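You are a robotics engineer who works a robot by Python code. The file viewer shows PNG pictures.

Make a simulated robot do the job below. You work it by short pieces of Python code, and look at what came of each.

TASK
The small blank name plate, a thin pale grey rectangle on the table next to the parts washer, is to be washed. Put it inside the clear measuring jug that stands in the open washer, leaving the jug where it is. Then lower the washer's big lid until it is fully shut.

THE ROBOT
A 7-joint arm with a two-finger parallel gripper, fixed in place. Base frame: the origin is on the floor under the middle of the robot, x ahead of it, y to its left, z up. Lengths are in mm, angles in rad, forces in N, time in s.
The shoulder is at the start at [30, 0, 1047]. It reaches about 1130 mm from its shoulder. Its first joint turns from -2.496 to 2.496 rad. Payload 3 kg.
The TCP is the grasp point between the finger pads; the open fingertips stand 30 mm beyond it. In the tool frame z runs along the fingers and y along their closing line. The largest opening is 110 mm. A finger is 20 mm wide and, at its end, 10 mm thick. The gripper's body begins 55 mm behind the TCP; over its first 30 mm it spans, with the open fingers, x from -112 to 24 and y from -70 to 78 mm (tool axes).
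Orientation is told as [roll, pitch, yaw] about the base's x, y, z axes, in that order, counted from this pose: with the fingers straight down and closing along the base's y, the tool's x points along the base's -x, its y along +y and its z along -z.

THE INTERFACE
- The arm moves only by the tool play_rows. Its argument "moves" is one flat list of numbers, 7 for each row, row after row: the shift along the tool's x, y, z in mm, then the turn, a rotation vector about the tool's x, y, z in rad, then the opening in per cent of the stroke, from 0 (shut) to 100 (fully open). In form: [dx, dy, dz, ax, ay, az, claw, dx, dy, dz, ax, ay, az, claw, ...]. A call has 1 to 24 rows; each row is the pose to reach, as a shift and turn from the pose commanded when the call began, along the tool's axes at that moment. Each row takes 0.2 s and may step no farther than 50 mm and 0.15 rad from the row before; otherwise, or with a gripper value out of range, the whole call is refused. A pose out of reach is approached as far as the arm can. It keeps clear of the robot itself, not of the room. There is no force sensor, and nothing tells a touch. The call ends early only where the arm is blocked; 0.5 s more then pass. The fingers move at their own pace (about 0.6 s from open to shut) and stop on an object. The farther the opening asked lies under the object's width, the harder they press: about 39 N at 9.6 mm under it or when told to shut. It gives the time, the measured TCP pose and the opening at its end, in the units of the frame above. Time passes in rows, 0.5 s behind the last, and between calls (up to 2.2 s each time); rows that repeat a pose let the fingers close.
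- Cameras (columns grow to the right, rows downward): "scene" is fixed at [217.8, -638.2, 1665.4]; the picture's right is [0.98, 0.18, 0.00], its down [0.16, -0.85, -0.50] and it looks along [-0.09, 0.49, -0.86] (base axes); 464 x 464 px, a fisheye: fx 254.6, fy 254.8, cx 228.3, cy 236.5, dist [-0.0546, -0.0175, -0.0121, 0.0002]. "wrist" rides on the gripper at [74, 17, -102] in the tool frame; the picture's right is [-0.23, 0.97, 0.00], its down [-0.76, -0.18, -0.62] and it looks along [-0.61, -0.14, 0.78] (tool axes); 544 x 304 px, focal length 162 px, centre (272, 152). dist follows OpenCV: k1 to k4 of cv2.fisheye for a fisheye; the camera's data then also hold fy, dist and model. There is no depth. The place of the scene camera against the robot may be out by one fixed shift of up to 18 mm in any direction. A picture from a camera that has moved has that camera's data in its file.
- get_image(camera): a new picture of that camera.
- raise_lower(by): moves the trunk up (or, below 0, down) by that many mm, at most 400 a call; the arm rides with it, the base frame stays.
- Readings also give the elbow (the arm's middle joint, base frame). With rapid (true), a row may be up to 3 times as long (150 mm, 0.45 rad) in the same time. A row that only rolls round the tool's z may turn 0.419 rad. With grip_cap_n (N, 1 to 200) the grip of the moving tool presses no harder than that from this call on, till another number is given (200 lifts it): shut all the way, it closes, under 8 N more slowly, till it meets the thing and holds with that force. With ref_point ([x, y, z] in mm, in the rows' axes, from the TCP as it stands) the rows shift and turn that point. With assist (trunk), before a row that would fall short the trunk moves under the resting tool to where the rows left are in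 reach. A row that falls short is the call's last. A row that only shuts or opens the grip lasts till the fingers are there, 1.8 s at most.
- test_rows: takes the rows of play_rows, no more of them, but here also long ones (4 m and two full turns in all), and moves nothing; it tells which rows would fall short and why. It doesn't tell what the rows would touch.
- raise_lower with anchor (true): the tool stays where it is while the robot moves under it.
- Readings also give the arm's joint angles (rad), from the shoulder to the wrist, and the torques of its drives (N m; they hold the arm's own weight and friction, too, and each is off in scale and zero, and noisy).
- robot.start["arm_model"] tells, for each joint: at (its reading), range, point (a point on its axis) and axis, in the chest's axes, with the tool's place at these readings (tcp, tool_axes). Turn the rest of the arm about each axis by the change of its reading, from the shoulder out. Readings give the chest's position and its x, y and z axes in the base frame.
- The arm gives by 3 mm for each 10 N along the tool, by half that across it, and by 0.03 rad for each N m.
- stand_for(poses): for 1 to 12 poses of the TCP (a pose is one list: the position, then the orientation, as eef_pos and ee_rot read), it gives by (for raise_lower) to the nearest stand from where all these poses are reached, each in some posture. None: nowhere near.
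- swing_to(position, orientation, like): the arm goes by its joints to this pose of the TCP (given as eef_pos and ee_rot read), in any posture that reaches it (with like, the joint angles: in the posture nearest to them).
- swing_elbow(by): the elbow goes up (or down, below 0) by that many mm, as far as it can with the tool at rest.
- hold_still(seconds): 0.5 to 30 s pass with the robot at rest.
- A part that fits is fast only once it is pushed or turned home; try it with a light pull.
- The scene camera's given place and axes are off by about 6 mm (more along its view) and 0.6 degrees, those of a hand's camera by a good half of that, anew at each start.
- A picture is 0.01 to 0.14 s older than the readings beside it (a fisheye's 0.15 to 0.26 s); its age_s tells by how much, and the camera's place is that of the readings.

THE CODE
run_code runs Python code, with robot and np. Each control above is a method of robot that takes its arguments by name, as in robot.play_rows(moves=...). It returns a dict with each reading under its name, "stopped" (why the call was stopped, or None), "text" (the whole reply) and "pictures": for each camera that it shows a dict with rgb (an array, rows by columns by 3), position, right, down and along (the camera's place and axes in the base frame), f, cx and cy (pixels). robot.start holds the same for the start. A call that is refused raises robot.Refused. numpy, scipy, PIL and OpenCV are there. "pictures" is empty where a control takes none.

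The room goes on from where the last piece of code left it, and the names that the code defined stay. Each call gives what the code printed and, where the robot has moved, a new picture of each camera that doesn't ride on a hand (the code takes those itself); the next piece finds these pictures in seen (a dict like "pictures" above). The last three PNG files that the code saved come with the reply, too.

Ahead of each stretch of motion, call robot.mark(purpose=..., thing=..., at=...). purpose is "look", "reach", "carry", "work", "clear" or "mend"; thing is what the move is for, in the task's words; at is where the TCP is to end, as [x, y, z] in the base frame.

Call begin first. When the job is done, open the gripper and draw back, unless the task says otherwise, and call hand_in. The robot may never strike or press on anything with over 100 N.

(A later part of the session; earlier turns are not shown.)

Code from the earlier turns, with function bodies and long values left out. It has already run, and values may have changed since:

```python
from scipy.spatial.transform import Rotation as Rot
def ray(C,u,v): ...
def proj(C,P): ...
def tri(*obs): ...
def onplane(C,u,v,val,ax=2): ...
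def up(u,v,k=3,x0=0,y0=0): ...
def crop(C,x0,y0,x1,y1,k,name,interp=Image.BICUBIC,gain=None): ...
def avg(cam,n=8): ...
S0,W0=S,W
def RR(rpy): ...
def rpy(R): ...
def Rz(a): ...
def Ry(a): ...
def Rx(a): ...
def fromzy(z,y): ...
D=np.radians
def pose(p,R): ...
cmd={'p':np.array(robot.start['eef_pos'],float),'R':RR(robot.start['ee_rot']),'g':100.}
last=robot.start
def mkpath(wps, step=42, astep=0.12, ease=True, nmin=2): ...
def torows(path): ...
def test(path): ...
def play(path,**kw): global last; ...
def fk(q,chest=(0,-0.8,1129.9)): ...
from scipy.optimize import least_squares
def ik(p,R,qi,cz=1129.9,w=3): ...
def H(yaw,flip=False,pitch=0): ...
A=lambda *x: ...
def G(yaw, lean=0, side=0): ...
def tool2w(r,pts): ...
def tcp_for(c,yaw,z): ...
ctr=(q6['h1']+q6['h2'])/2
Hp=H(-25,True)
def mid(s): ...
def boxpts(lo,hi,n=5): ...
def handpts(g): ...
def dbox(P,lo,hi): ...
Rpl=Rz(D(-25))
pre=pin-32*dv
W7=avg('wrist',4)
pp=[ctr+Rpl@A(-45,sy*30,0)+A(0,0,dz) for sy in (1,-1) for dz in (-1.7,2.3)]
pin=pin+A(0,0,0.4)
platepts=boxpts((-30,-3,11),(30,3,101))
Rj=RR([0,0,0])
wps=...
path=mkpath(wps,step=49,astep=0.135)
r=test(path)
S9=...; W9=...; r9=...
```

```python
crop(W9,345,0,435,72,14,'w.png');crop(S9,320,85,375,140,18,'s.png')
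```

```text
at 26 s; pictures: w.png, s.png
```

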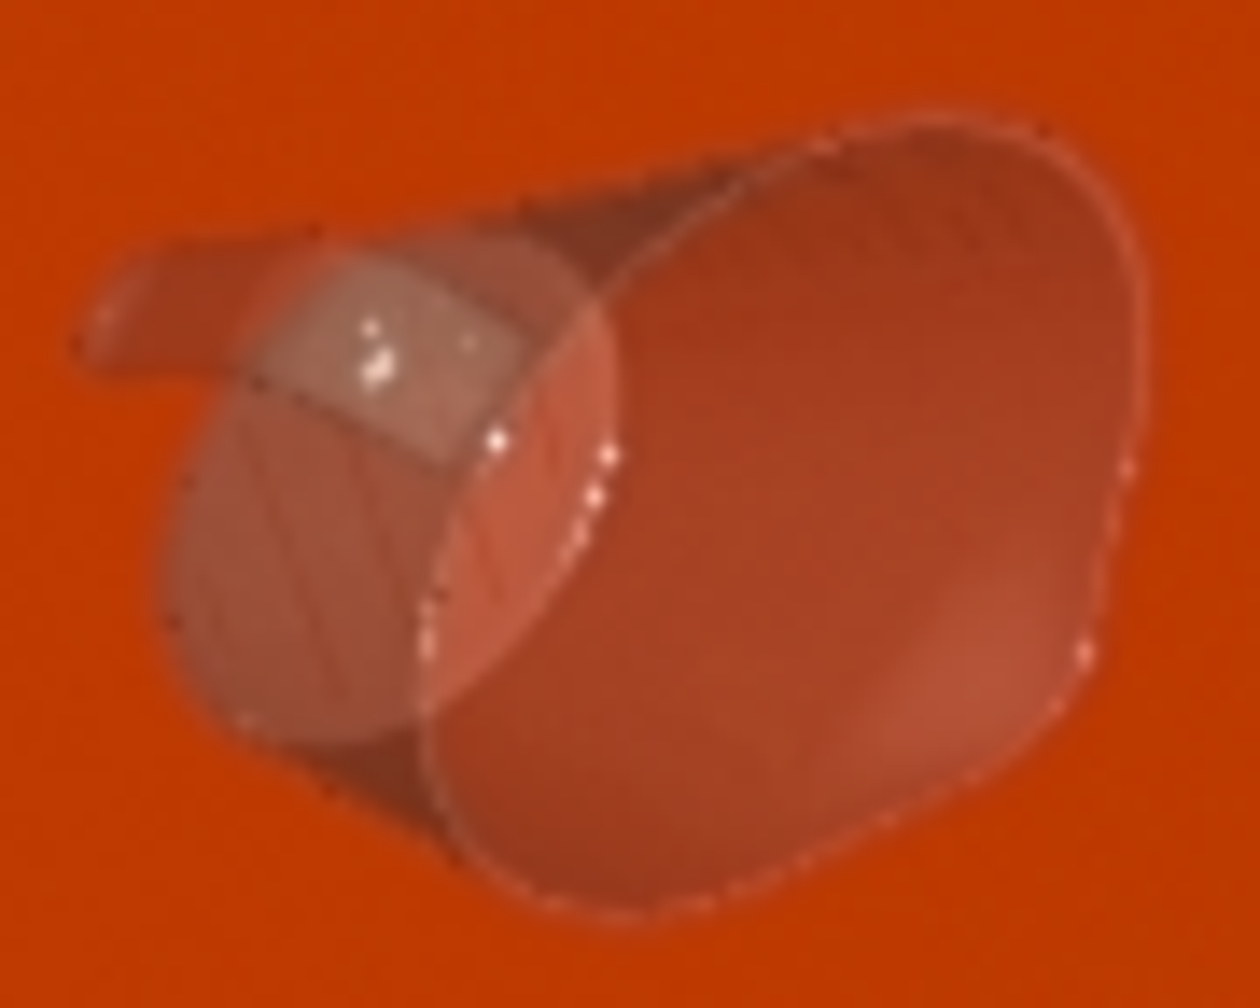

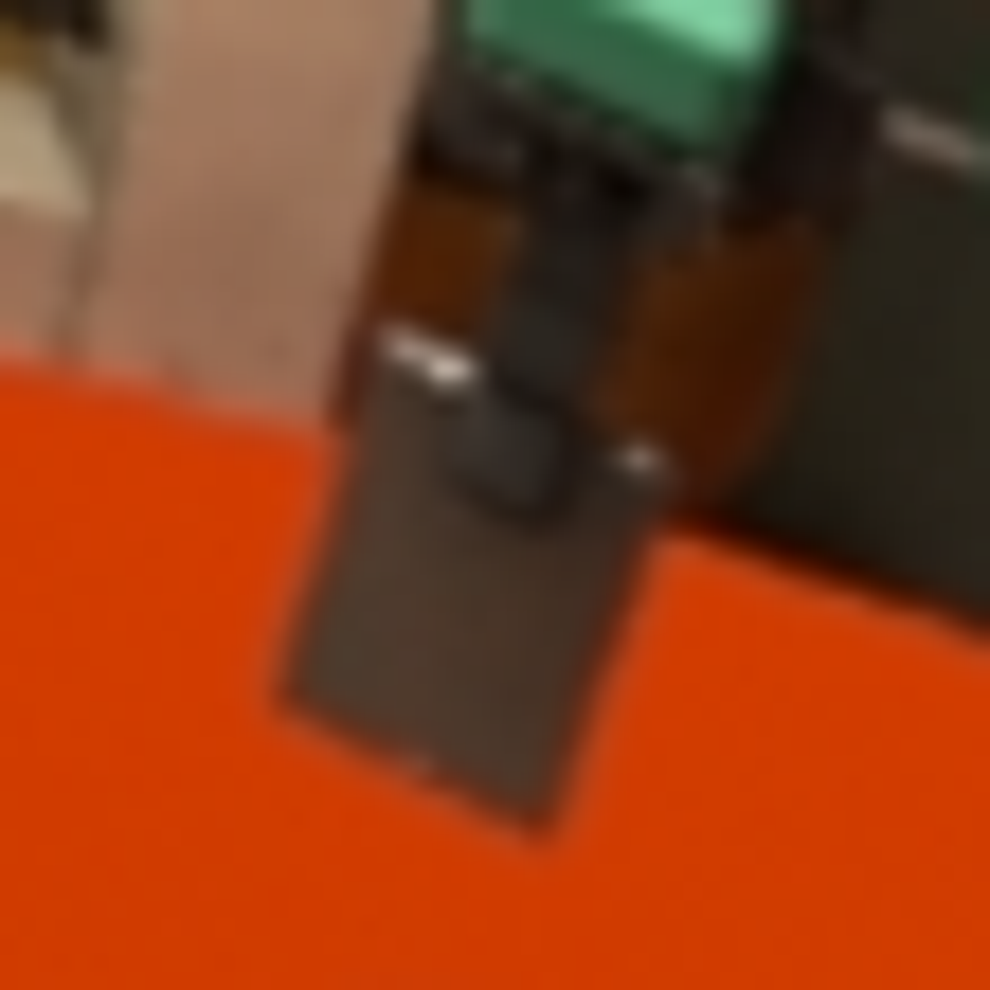

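```python
known=[(A(510.7,-594.5,864),up(473,358,16,290,335)),(A(520.5,-671.6,864),up(467,703,16,290,335)),
 (A(457,-599,864),up(657,611,9,230,290)),(A(527,-631,864),up(820,697,9,230,290))]
pc=tool2w(r9,[(30,0,101),(-30,0,101),(30,0,11),(-30,0,11)])
for P_,uv in zip(pc,[(270,705),(550,845),(378,325),(678,468)]): known.append((P_,up(*uv,18,320,85)))
for a,b,c in [((1029,506),(648,410),(608,411)),((1046,648),(482,449),(464,531)),((935,722),(652,285),(631,293))]:
    P_,e=tri((W0,*up(*b)),(W9,*up(*c)));print(P_,e)
def adj(C,x):
    C=dict(C);Rr=Rot.from_rotvec(x[3:]).as_matrix();C['position']=C['position']+x[:3]
    for k in('right','down','along'):C[k]=Rr@C[k]
    return C
def f(x):
    C=adj(S0,x);return np.r_[np.concatenate([(proj(C,P_)[0]-uv)/0.5 for P_,uv in known]),x[:3]/12,x[3:]/0.01]
xs=least_squares(f,np.zeros(6)).x;print(xs.round(4),f(xs).round(1))
SC=adj(S0,xs)
rim9=[up(*p,14,345,0) for p in [(930,118),(1040,140),(1120,230),(1143,340),(820,148),(700,212),(600,300),(500,435),(428,620),(428,760),(480,865),(620,918),(760,885)]]
base9=[up(*p,14,345,0) for p in [(480,232),(590,300),(618,400),(596,497),(520,630),(430,710),(320,745),(200,695),(158,590),(190,480)]]
rim0=[up(*p,16,320,80) for p in [(700,388),(800,400),(870,460),(892,540),(850,660),(590,412)]]
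base0=[up(*p,16,320,80) for p in [(480,208),(560,245),(605,330),(570,430),(515,482),(255,380),(290,310)]]
rimS=[up(*p,16,315,130) for p in [(450,175),(370,205),(360,270),(420,355),(520,415),(610,428),(680,385),(570,215)]]
baseS=[up(*p,16,315,130) for p in [(262,570),(290,515),(350,498),(420,515),(480,570),(300,650),(360,685)]]
def circ(views,z0):
    def f(x):
        r=[]
        for C,pts in views:
            for uv in pts:
                o,d=ray(C,*uv);P_=o+d*(x[2]-o[2])/d[2];r.append(np.hypot(*(P_[:2]-x[:2]))-x[3])
        return r
    s=least_squares(f,[625,350,z0,50]);return s.x.round(1),np.std(s.fun).round(1)
print(circ([(W9,rim9),(W0,rim0)],950),circ([(W9,rim9),(W0,rim0),(SC,rimS)],950))
print(circ([(W9,base9),(W0,base0)],830),circ([(W9,base9),(W0,base0),(SC,baseS)],830))
```

```text
[ 483.2 -105.5 1159.3] [3.3, 3.3]
[ 474.6 -251.6 1189.1] [0.1, 0.1]
[ 452.1 -165.9  890.2] [1.2, 1.2]
[ 4.50230e+00 -2.11143e+01  1.42273e+01 -3.50000e-03 -5.00000e-04
 -9.90000e-03] [-1.4 -0.1 -1.4  0.1  1.2  0.   1.6  0.5  0.  -0.7 -0.1 -0.6  0.2  0.3
 -0.1  0.7  0.4 -1.8  1.2 -0.3 -0.  -1. ]
(array([655.2, 362.7, 935.8,  59.8]), np.float64(0.7)) (array([648. , 355.3, 951.9,  59. ]), np.float64(1.8))
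(array([660.5, 369.2, 773.7,  50.3]), np.float64(1.0)) (array([644.8, 354.5, 812.9,  48.3]), np.float64(2.2))
at 26 s; pictures: none, as the robot has not moved
```

```python
Rj=RR([0,0,D(0)])
path=mkpath([(A(610,290,1220),RR([0,0,D(-5)]),0),(A(648,356,1100),Rj,0)],step=48)
r=test(path+[(A(650,358,905),Rj,0)])
if 'every row' in r['text']:
    play(path)
    W10=avg('wrist',4);crop(W10,0,0,544,304,3,'w.png');r10=last
    crop(W10,215,20,345,150,9,'w2.png')
    S10=avg('scene',4);crop(S10,232,0,464,232,5,'s.png')
```

```text
every row is in reach
t: 29.0
eef_pos: [644.8, 355.5, 1099.7]
ee_rot: [0.0, 0.0, -0.002]
width: 5.1
joint angles: [-0.052, 0.403, -0.307, 0.038, 0.206, 0.571, 0.665]
joint torques: [0.3, -21.03, 3.04, -8.15, -0.01, 0.17, -0.15]
elbow: [457.6, 210.1, 1370.1]
joints allow a turn about the tool's z of: [2.443, -3.665]
trunk travel left (down, up): [-430.0, 60.0]
chest position: [0.8, -0.1, 1134.5]
chest axes: [[1.0, 0.0, -0.0006], [0.0, 1.0, 0.0], [0.0006, 0.0, 1.0]]
meas-cmd [-3.2 -0.5 -0.3] [ 0.     0.    -0.002]
at 29 s; pictures: scene, w.png, w2.png, s.png
```

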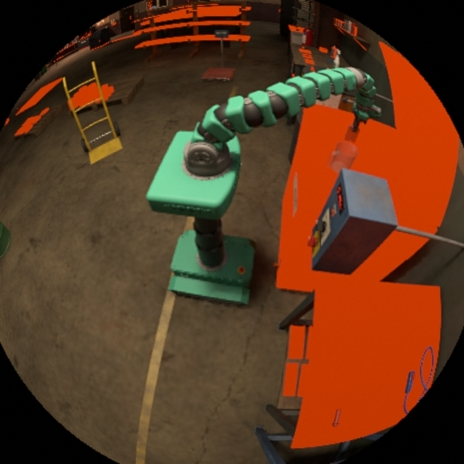

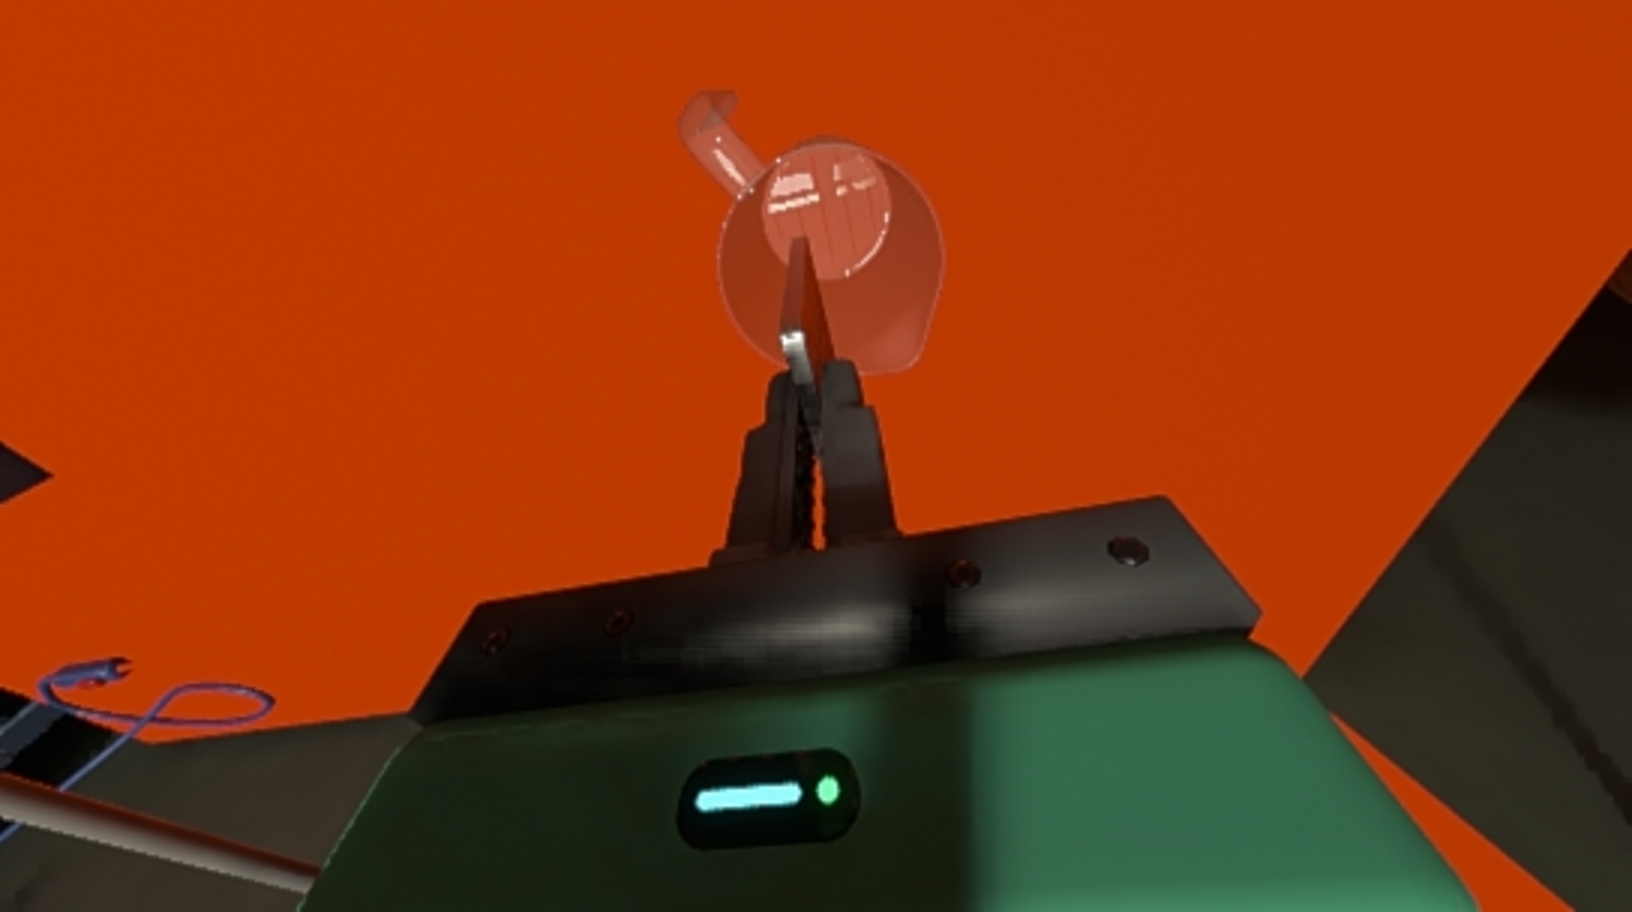

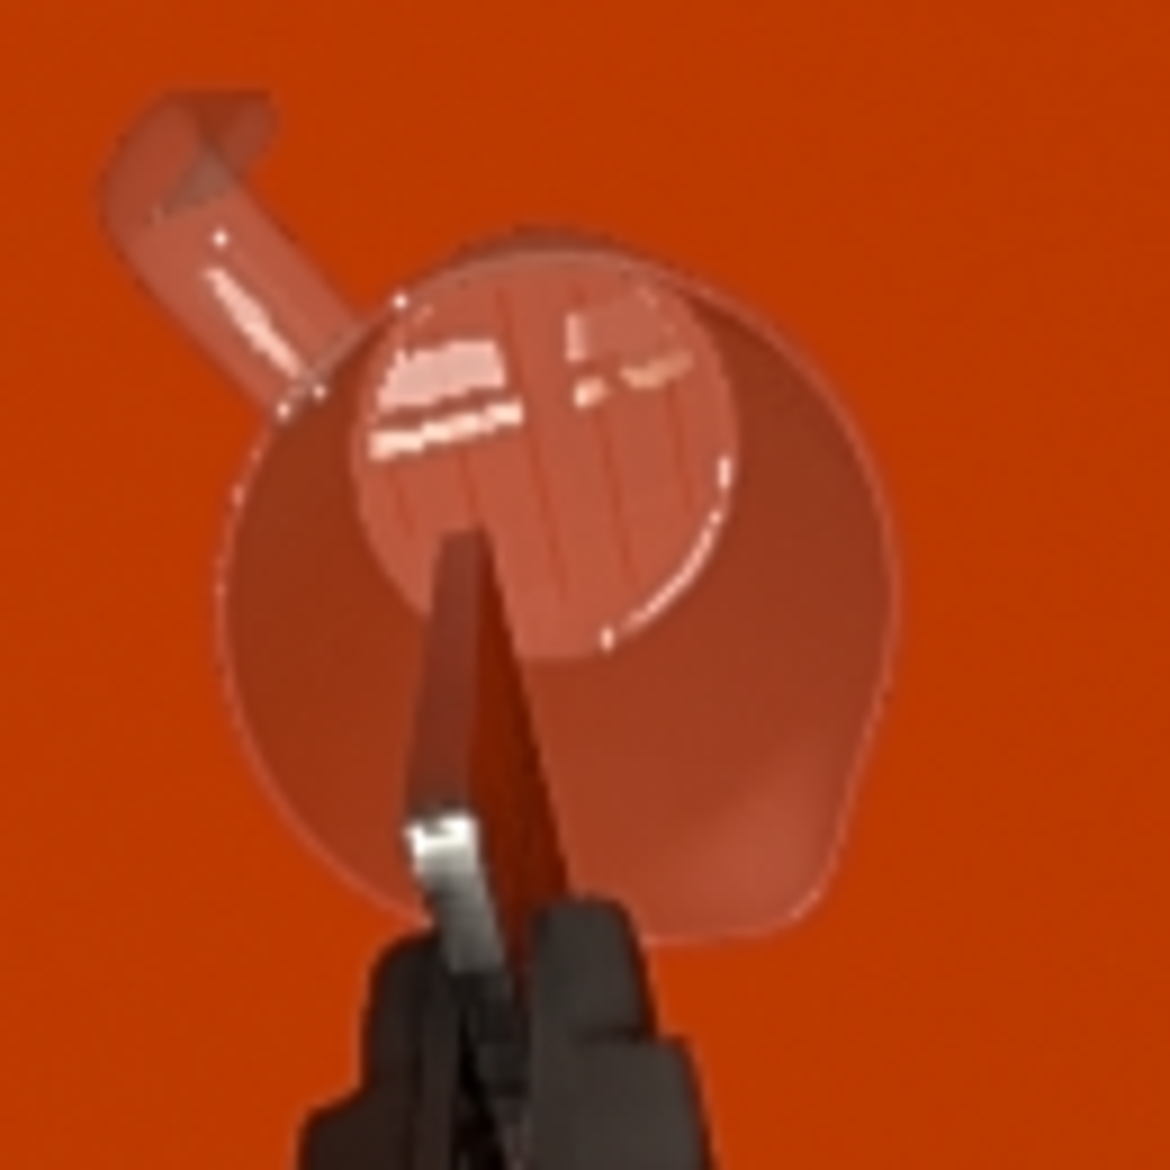

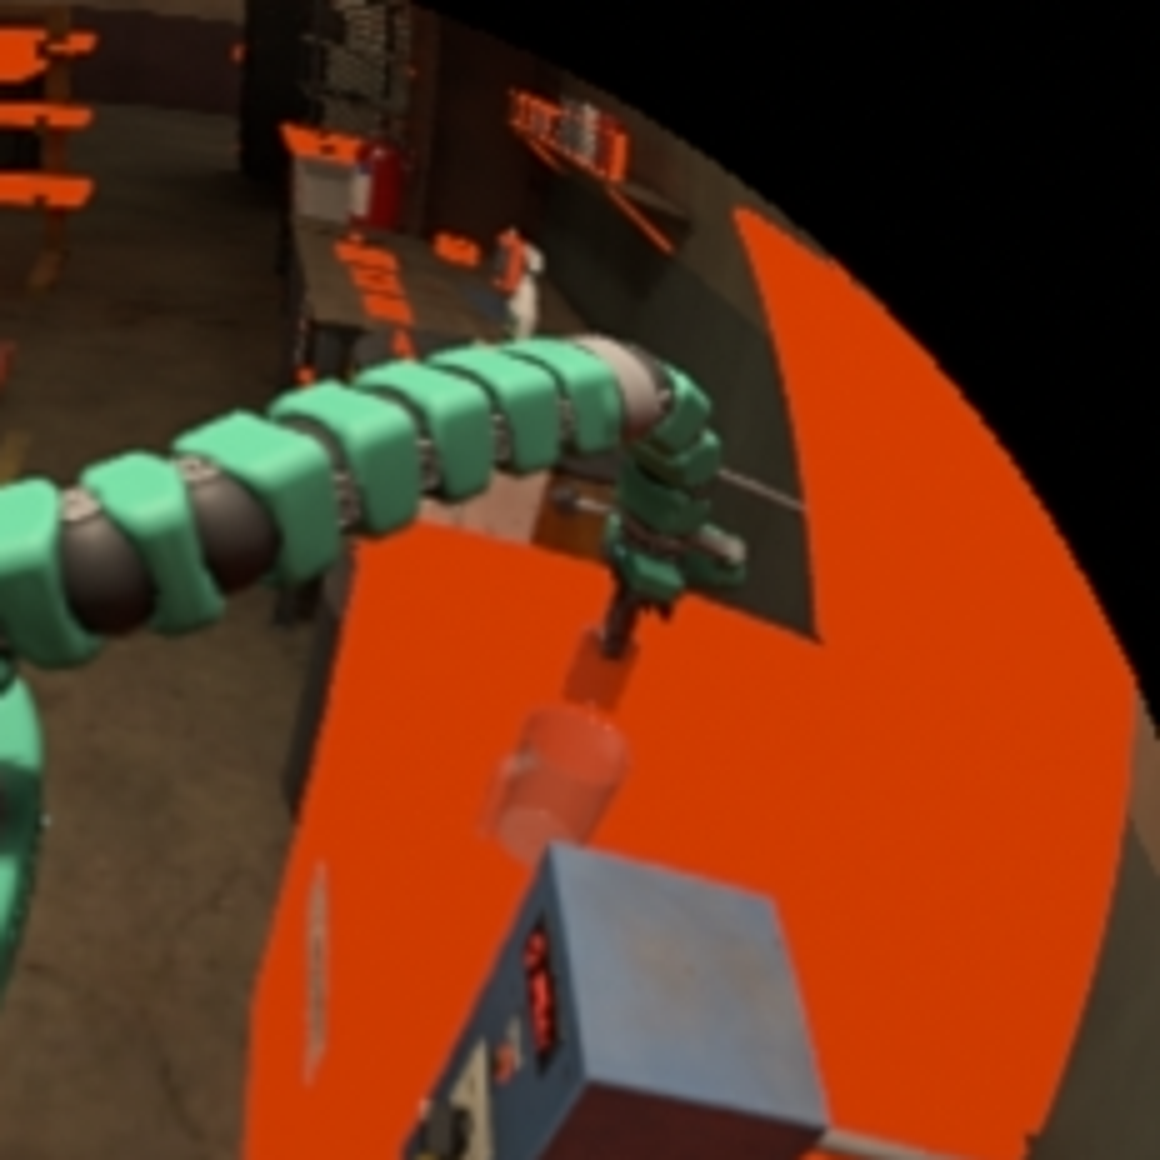

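```python
rim10=[up(*p,9,215,20) for p in [(560,254),(400,300),(283,410),(238,495),(220,600),(250,745),(320,860),(410,922),(700,287),(800,362),(870,470),(895,580)]]
base10=[up(*p,9,215,20) for p in [(540,229),(352,440),(372,540),(420,610),(550,660),(607,643),(680,590),(728,490),(737,420),(700,310)]]
for v in ([(W9,rim9),(W10,rim10)],[(W9,rim9),(W0,rim0),(W10,rim10)],[(W9,rim9),(W0,rim0),(W10,rim10),(SC,rimS)]): print('rim',circ(v,950))
for v in ([(W9,base9),(W10,base10)],[(W9,base9),(W0,base0),(W10,base10)],[(W9,base9),(W0,base0),(W10,base10),(SC,baseS)]): print('base',circ(v,810))
print(proj(W10,tool2w(r10,[(30,2.5,101),(30,-2.5,101),(30,2.5,11),(30,-2.5,11)])), [up(*p,9,215,20) for p in [(483,527),(445,533),(472,812),(405,826)]])
```

```text
rim (array([655.7, 361.6, 936.4,  59.6]), np.float64(0.9))
rim (array([655.7, 362. , 936.6,  59.9]), np.float64(1.0))
rim (array([651.8, 360.6, 946.2,  58.7]), np.float64(2.7))
base (array([654.8, 361.6, 792.5,  49. ]), np.float64(1.0))
base (array([654.3, 362. , 791.3,  49.5]), np.float64(1.4))
base (array([648.9, 359.2, 806.6,  48.7]), np.float64(3.0))
[[266.49696949  74.58439081]
 [262.31346883  75.64826403]
 [262.83569157 105.50136653]
 [256.14560101 107.01779306]] [(268.22222222222223, 78.11111111111111), (264.0, 78.77777777777777), (267.0, 109.77777777777777), (259.55555555555554, 111.33333333333333)]
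at 29 s; pictures: none, as the robot has not moved
```

```python
Rin=Rx(D(5))@RR([0,0,0]);print(Rin[:,2])
endp=A(655,362-7,795)   # plate's lower edge
tin=endp-101*Rin[:,2];print(tin)
path=mkpath([(A(655,352,1030),Rx(D(3))@RR([0,0,0]),0),(tin+A(0,0,32),Rin,0)],step=35)
r=test(path+[(tin,Rin,0)])
if 'every row' in r['text']:
    robot.mark(purpose='carry',thing='name plate',at=[float(x) for x in tin])
    play(path)
    W11=avg('wrist',4);crop(W11,0,0,544,304,3,'w.png');r11=last
    crop(W11,200,30,360,190,7,'w2.png')
    S11=avg('scene',4);crop(S11,290,90,400,200,10,'s.png')
```

```text
[ 0.          0.08715574 -0.9961947 ]
[655.         346.19726998 895.61566451]
every row is in reach
t: 30.6
eef_pos: [651.9, 346.0, 926.7]
ee_rot: [0.084, -0.002, 0.004]
width: 5.1
joint angles: [0.019, 0.456, -0.351, 0.11, 0.206, 0.414, 0.609]
joint torques: [-0.36, -22.56, 1.33, -6.69, 0.21, -0.08, -0.13]
elbow: [477.0, 197.8, 1271.2]
joints allow a turn about the tool's z of: [2.618, -3.665]
trunk travel left (down, up): [-430.0, 60.0]
chest position: [1.3, 0.6, 1135.5]
chest axes: [[1.0, 0.0, -0.0008], [0.0, 1.0, 0.0], [0.0008, 0.0, 1.0]]
meas-cmd [-3.1 -0.2 -0.9] [-0.003 -0.002  0.004]
at 31 s; pictures: scene, w.png, w2.png, s.png
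```

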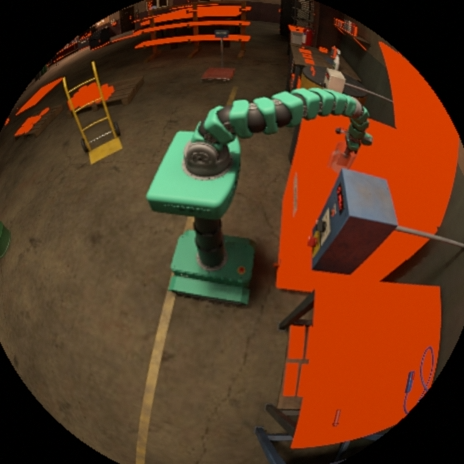

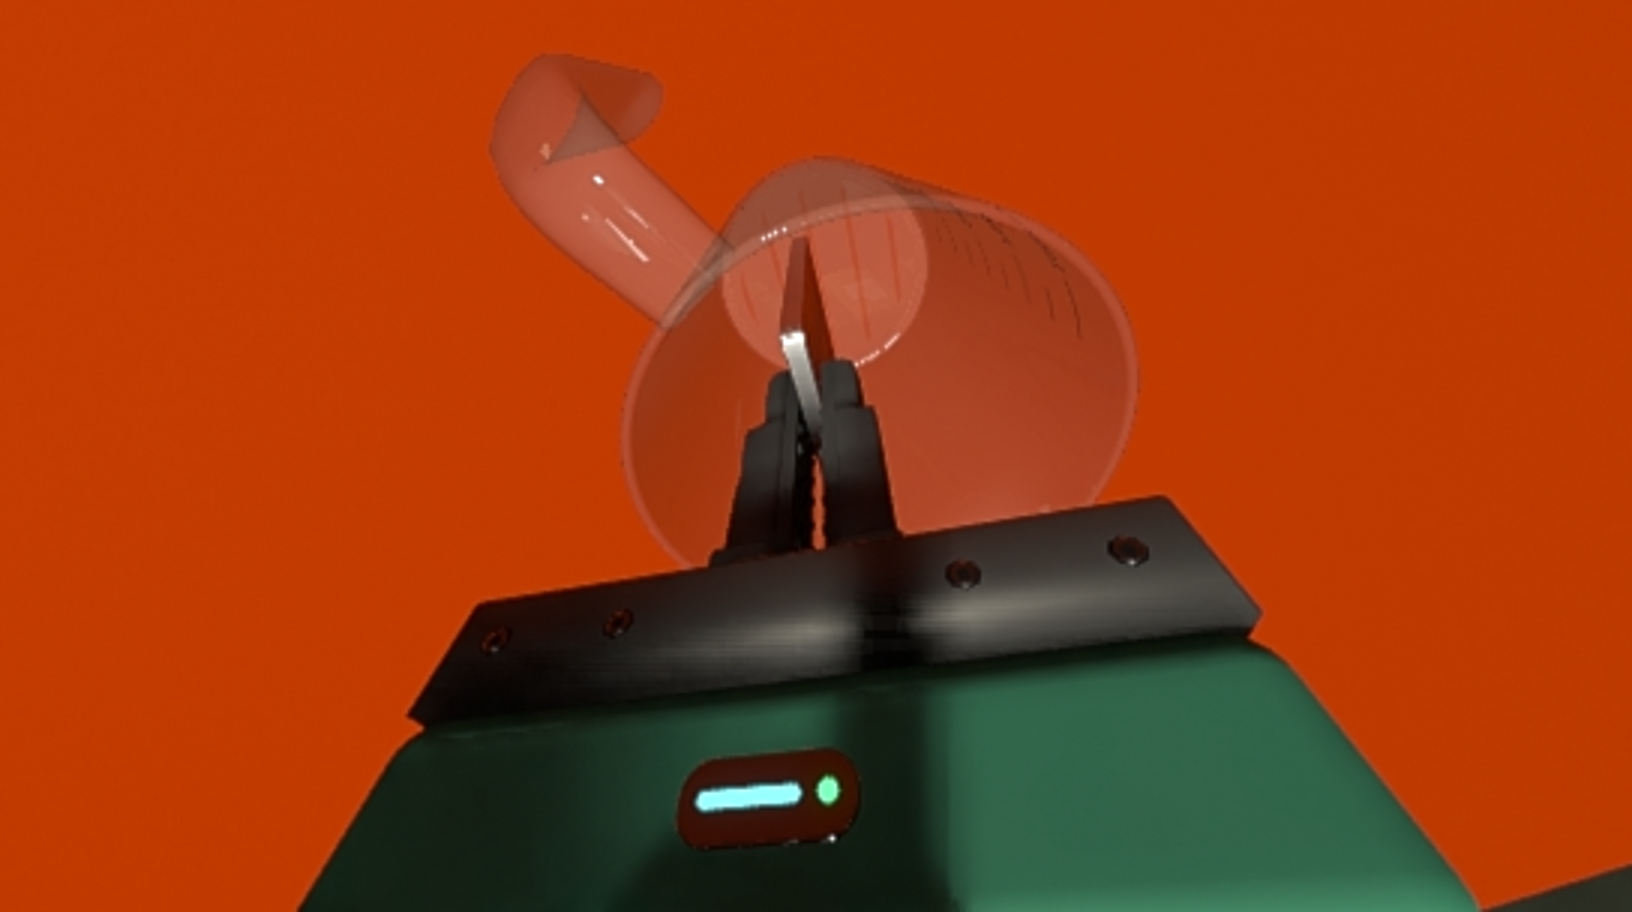

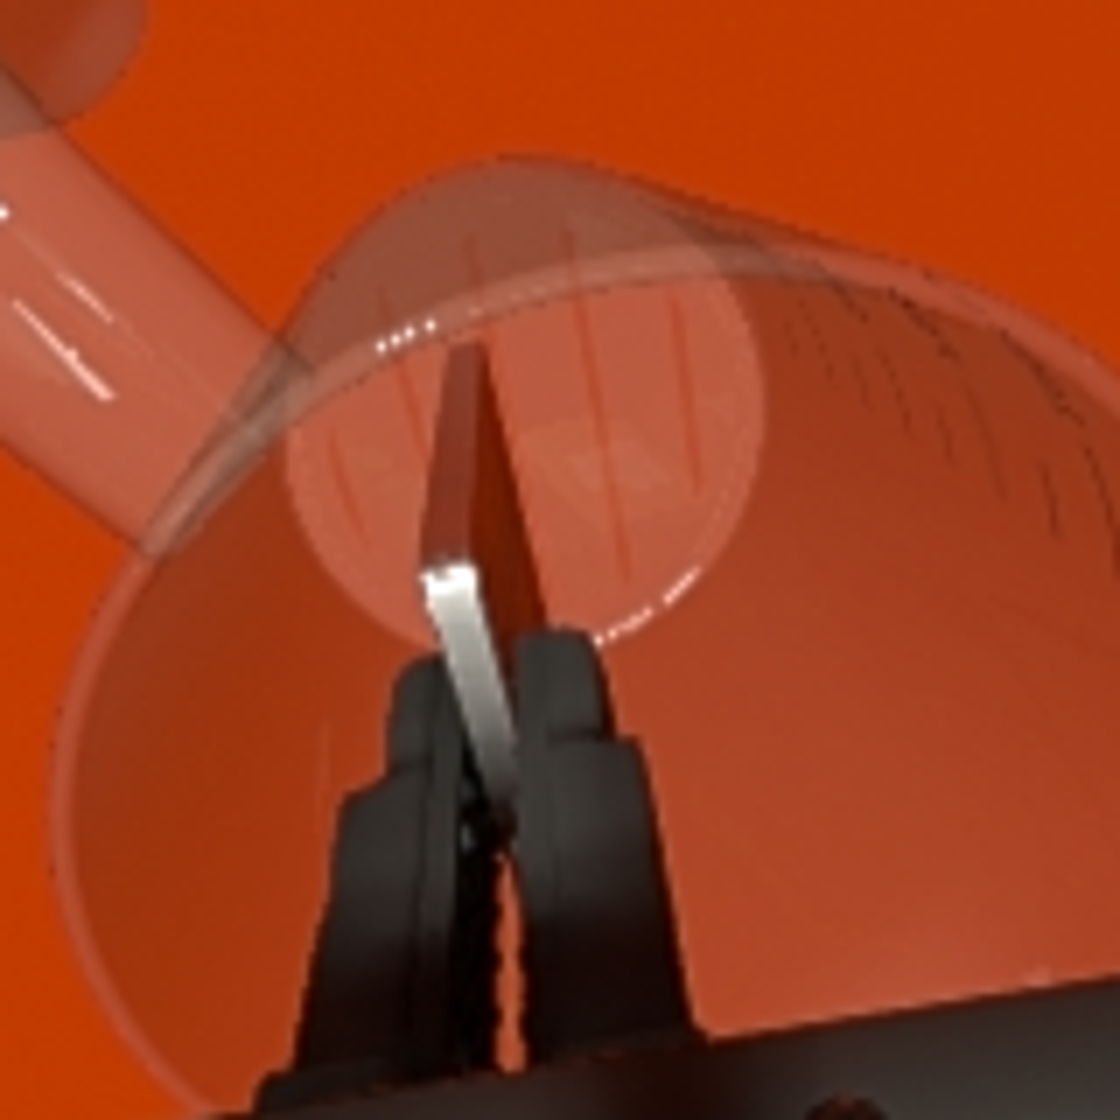

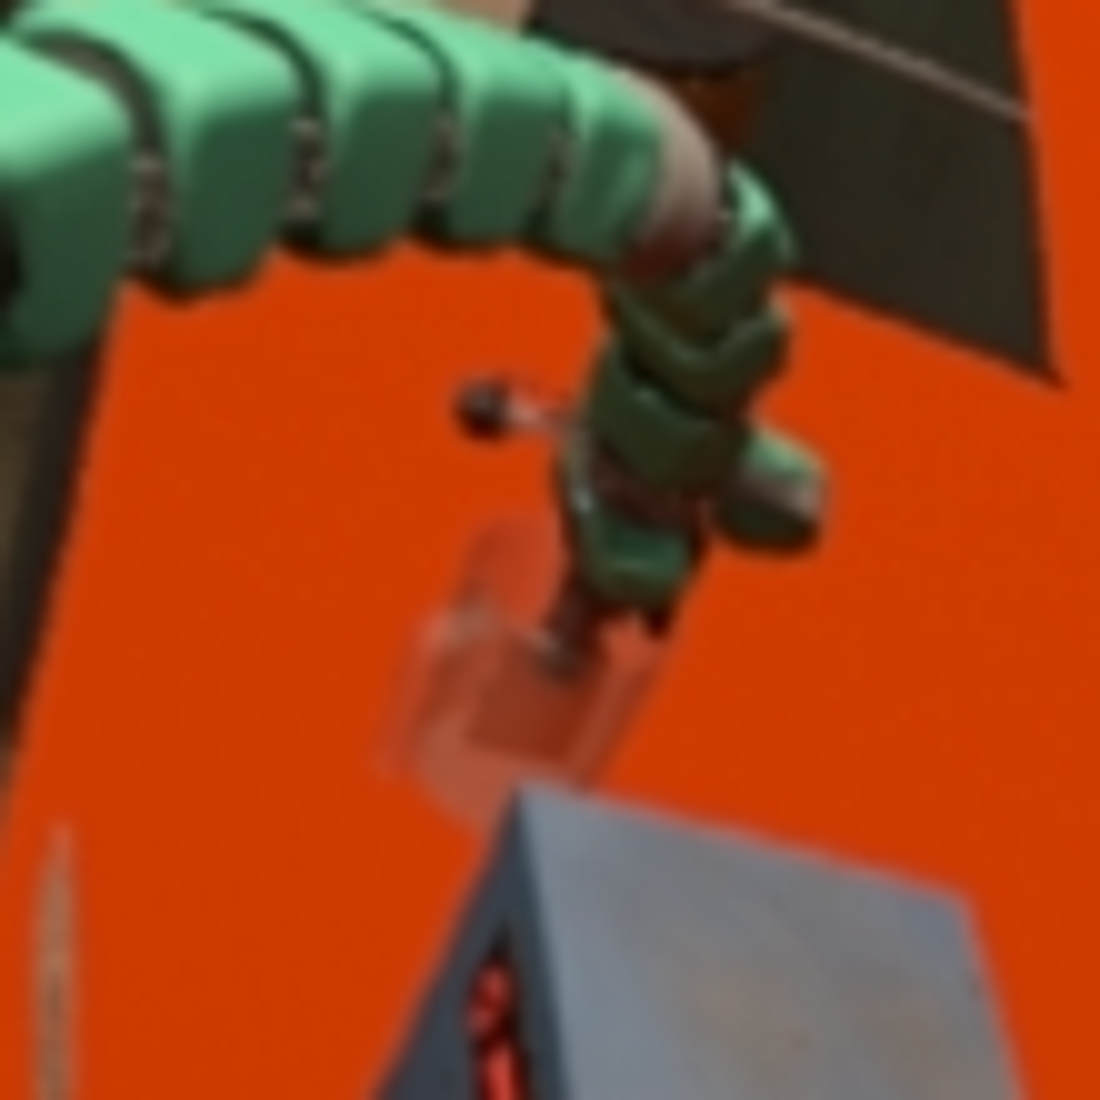

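```python
rim11=[up(*p) for p in [(625,440),(640,365),(668,322),(770,237),(900,201),(1000,212),(1080,258),(1125,325),(1134,390),(645,520),(688,562)]]
base11=[up(*p,7,200,30) for p in [(530,158),(420,190),(287,450),(310,545),(400,632),(598,643),(695,572),(752,480),(764,380),(725,275),(640,190)]]
for v in ([(W10,rim10),(W11,rim11)],[(W9,rim9),(W10,rim10),(W11,rim11)]): print('rim',circ(v,950))
for v in ([(W10,base10),(W11,base11)],[(W9,base9),(W10,base10),(W11,base11)]): print('base',circ(v,810))
```

```text
rim (array([656.1, 362.2, 938.8,  59.7]), np.float64(0.8))
rim (array([655.5, 361.9, 937.3,  59.7]), np.float64(1.0))
base (array([654.6, 361.8, 793.4,  49.5]), np.float64(0.8))
base (array([654.5, 361.8, 792.7,  49.3]), np.float64(0.9))
at 31 s; pictures: none, as the robot has not moved
```

```python
t2=tin+A(1,0,2.5)
path=[(t2+A(0,0,16),Rin,0),(t2+A(0,0,5),Rin,0),(t2,Rin,0)]
play(path)
if abs(last['eef_pos'][2]-t2[2])<3:
    robot.mark(purpose='clear',thing='name plate',at=[655,345,1000])
    path=[(t2,Rin,22),(t2+A(0,0,10),Rin,22),(t2+A(0,0,30),Rin,22),(t2+A(0,2,65),Rin,22),(t2+A(0,3,100),Rin,22),(t2+A(-3,3,120),Rin,22)]
    play(path)
W12=avg('wrist',4);crop(W12,0,0,544,304,3,'w.png');r12=last
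S12=avg('scene',4);crop(S12,290,90,400,200,10,'s.png')
```

```text
t: 31.3
eef_pos: [652.2, 347.7, 903.3]
ee_rot: [0.087, 0.0, 0.004]
width: 5.1
joint angles: [0.01, 0.473, -0.342, 0.108, 0.176, 0.401, 0.609]
joint torques: [0.3, 10.08, 0.08, 12.97, -0.54, 2.09, -0.08]
elbow: [484.5, 199.8, 1250.1]
joints allow a turn about the tool's z of: [2.618, -3.665]
trunk travel left (down, up): [-430.0, 60.0]
chest position: [0.4, -1.0, 1133.9]
chest axes: [[1.0, 0.0, 0.0001], [0.0, 1.0, 0.0003], [-0.0001, -0.0003, 1.0]]
meas-cmd [-3.8  1.5  5.2] [-0.    -0.     0.004]
at 31 s; pictures: scene, w.png, s.png
```

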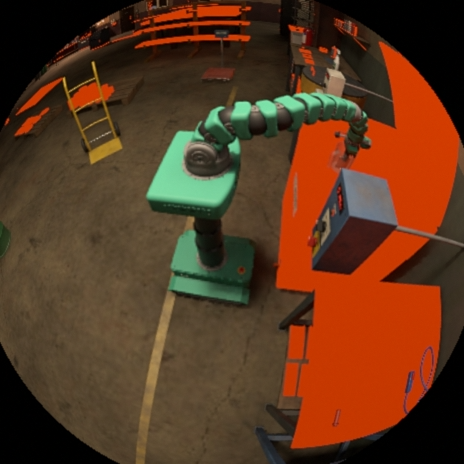

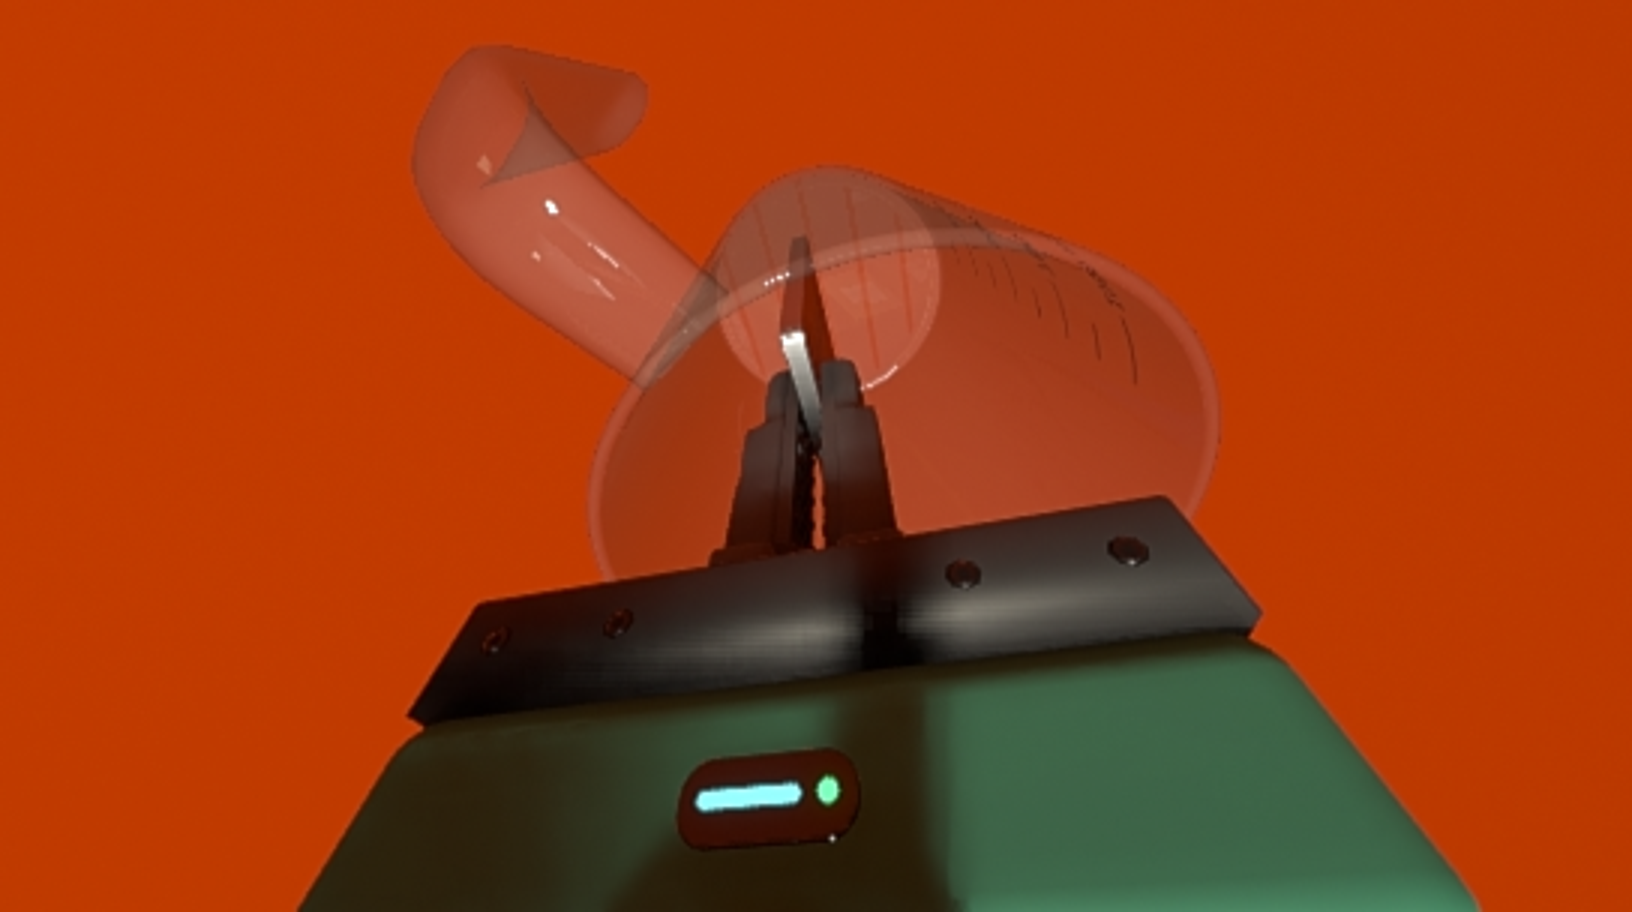

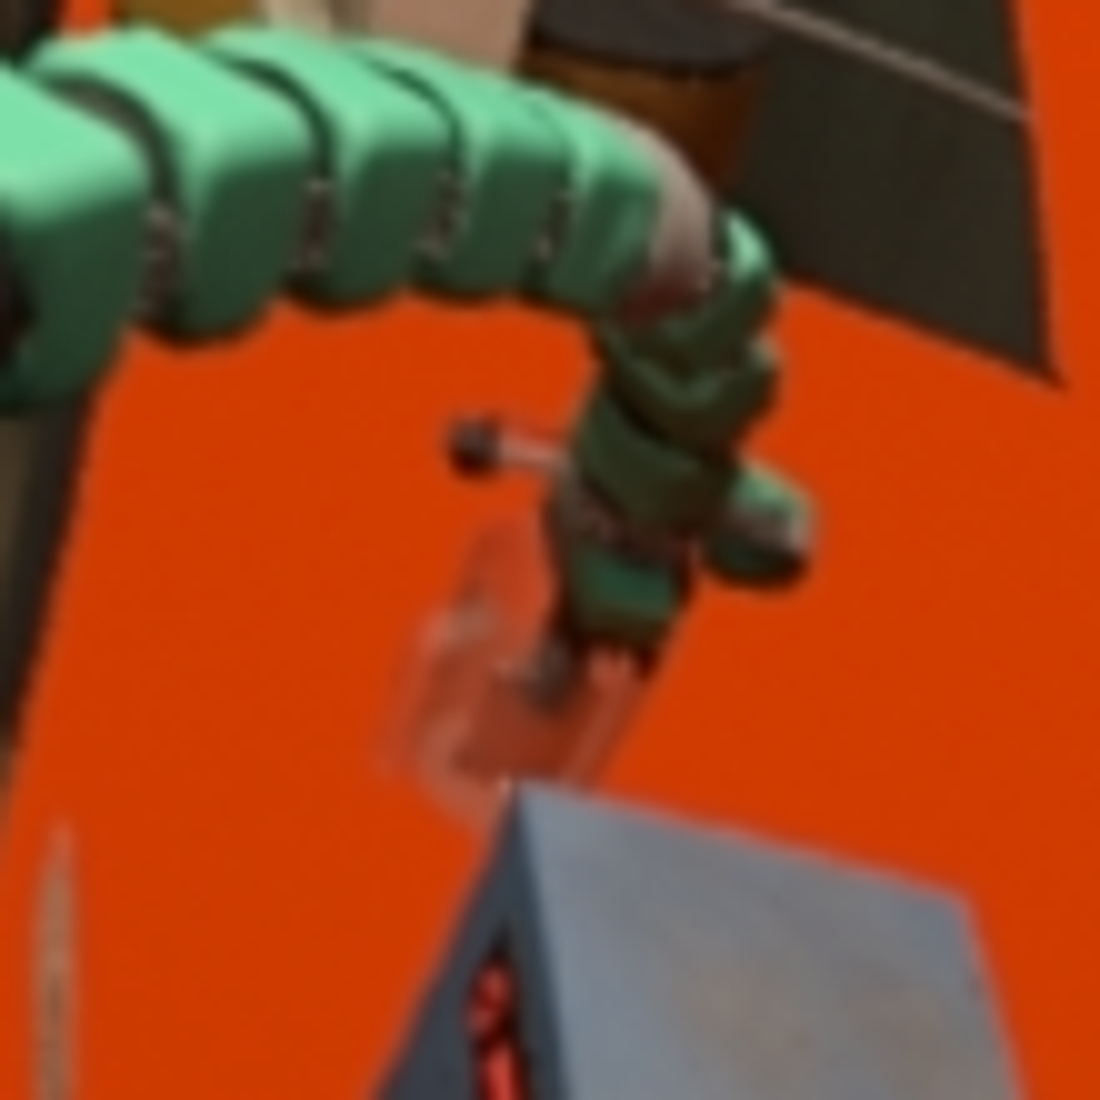

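```python
t3=A(654,347.2,904)
robot.mark(purpose='clear',thing='name plate',at=[650,350,1030])
path=[(t3,Rin,0),(t3,Rin,22),(t3+A(0,0,10),Rin,22),(t3+A(0,0,30),Rin,22),(t3+A(0,2,65),Rin,22),(t3+A(0,3,100),Rin,22),(t3+A(-3,3,125),Rin,22)]
play(path)
W12=avg('wrist',4);crop(W12,0,0,544,304,3,'w.png');r12=last
S12=avg('scene',4);crop(S12,290,90,400,200,10,'s.png')
```

```text
t: 33.4
eef_pos: [647.8, 351.4, 1027.0]
ee_rot: [0.086, -0.004, 0.003]
width: 24.1
joint angles: [0.009, 0.398, -0.34, 0.106, 0.305, 0.464, 0.593]
joint torques: [-0.71, -23.2, 2.8, -2.17, 0.18, -0.8, -0.08]
elbow: [461.0, 198.0, 1343.4]
joints allow a turn about the tool's z of: [2.443, -3.665]
trunk travel left (down, up): [-430.0, 60.0]
chest position: [1.2, 0.5, 1134.8]
chest axes: [[1.0, 0.0, -0.001], [0.0, 1.0, -0.0001], [0.001, 0.0001, 1.0]]
meas-cmd [-3.2  1.2 -2. ] [-0.001 -0.004  0.003]
at 33 s; pictures: scene, w.png, s.png
```

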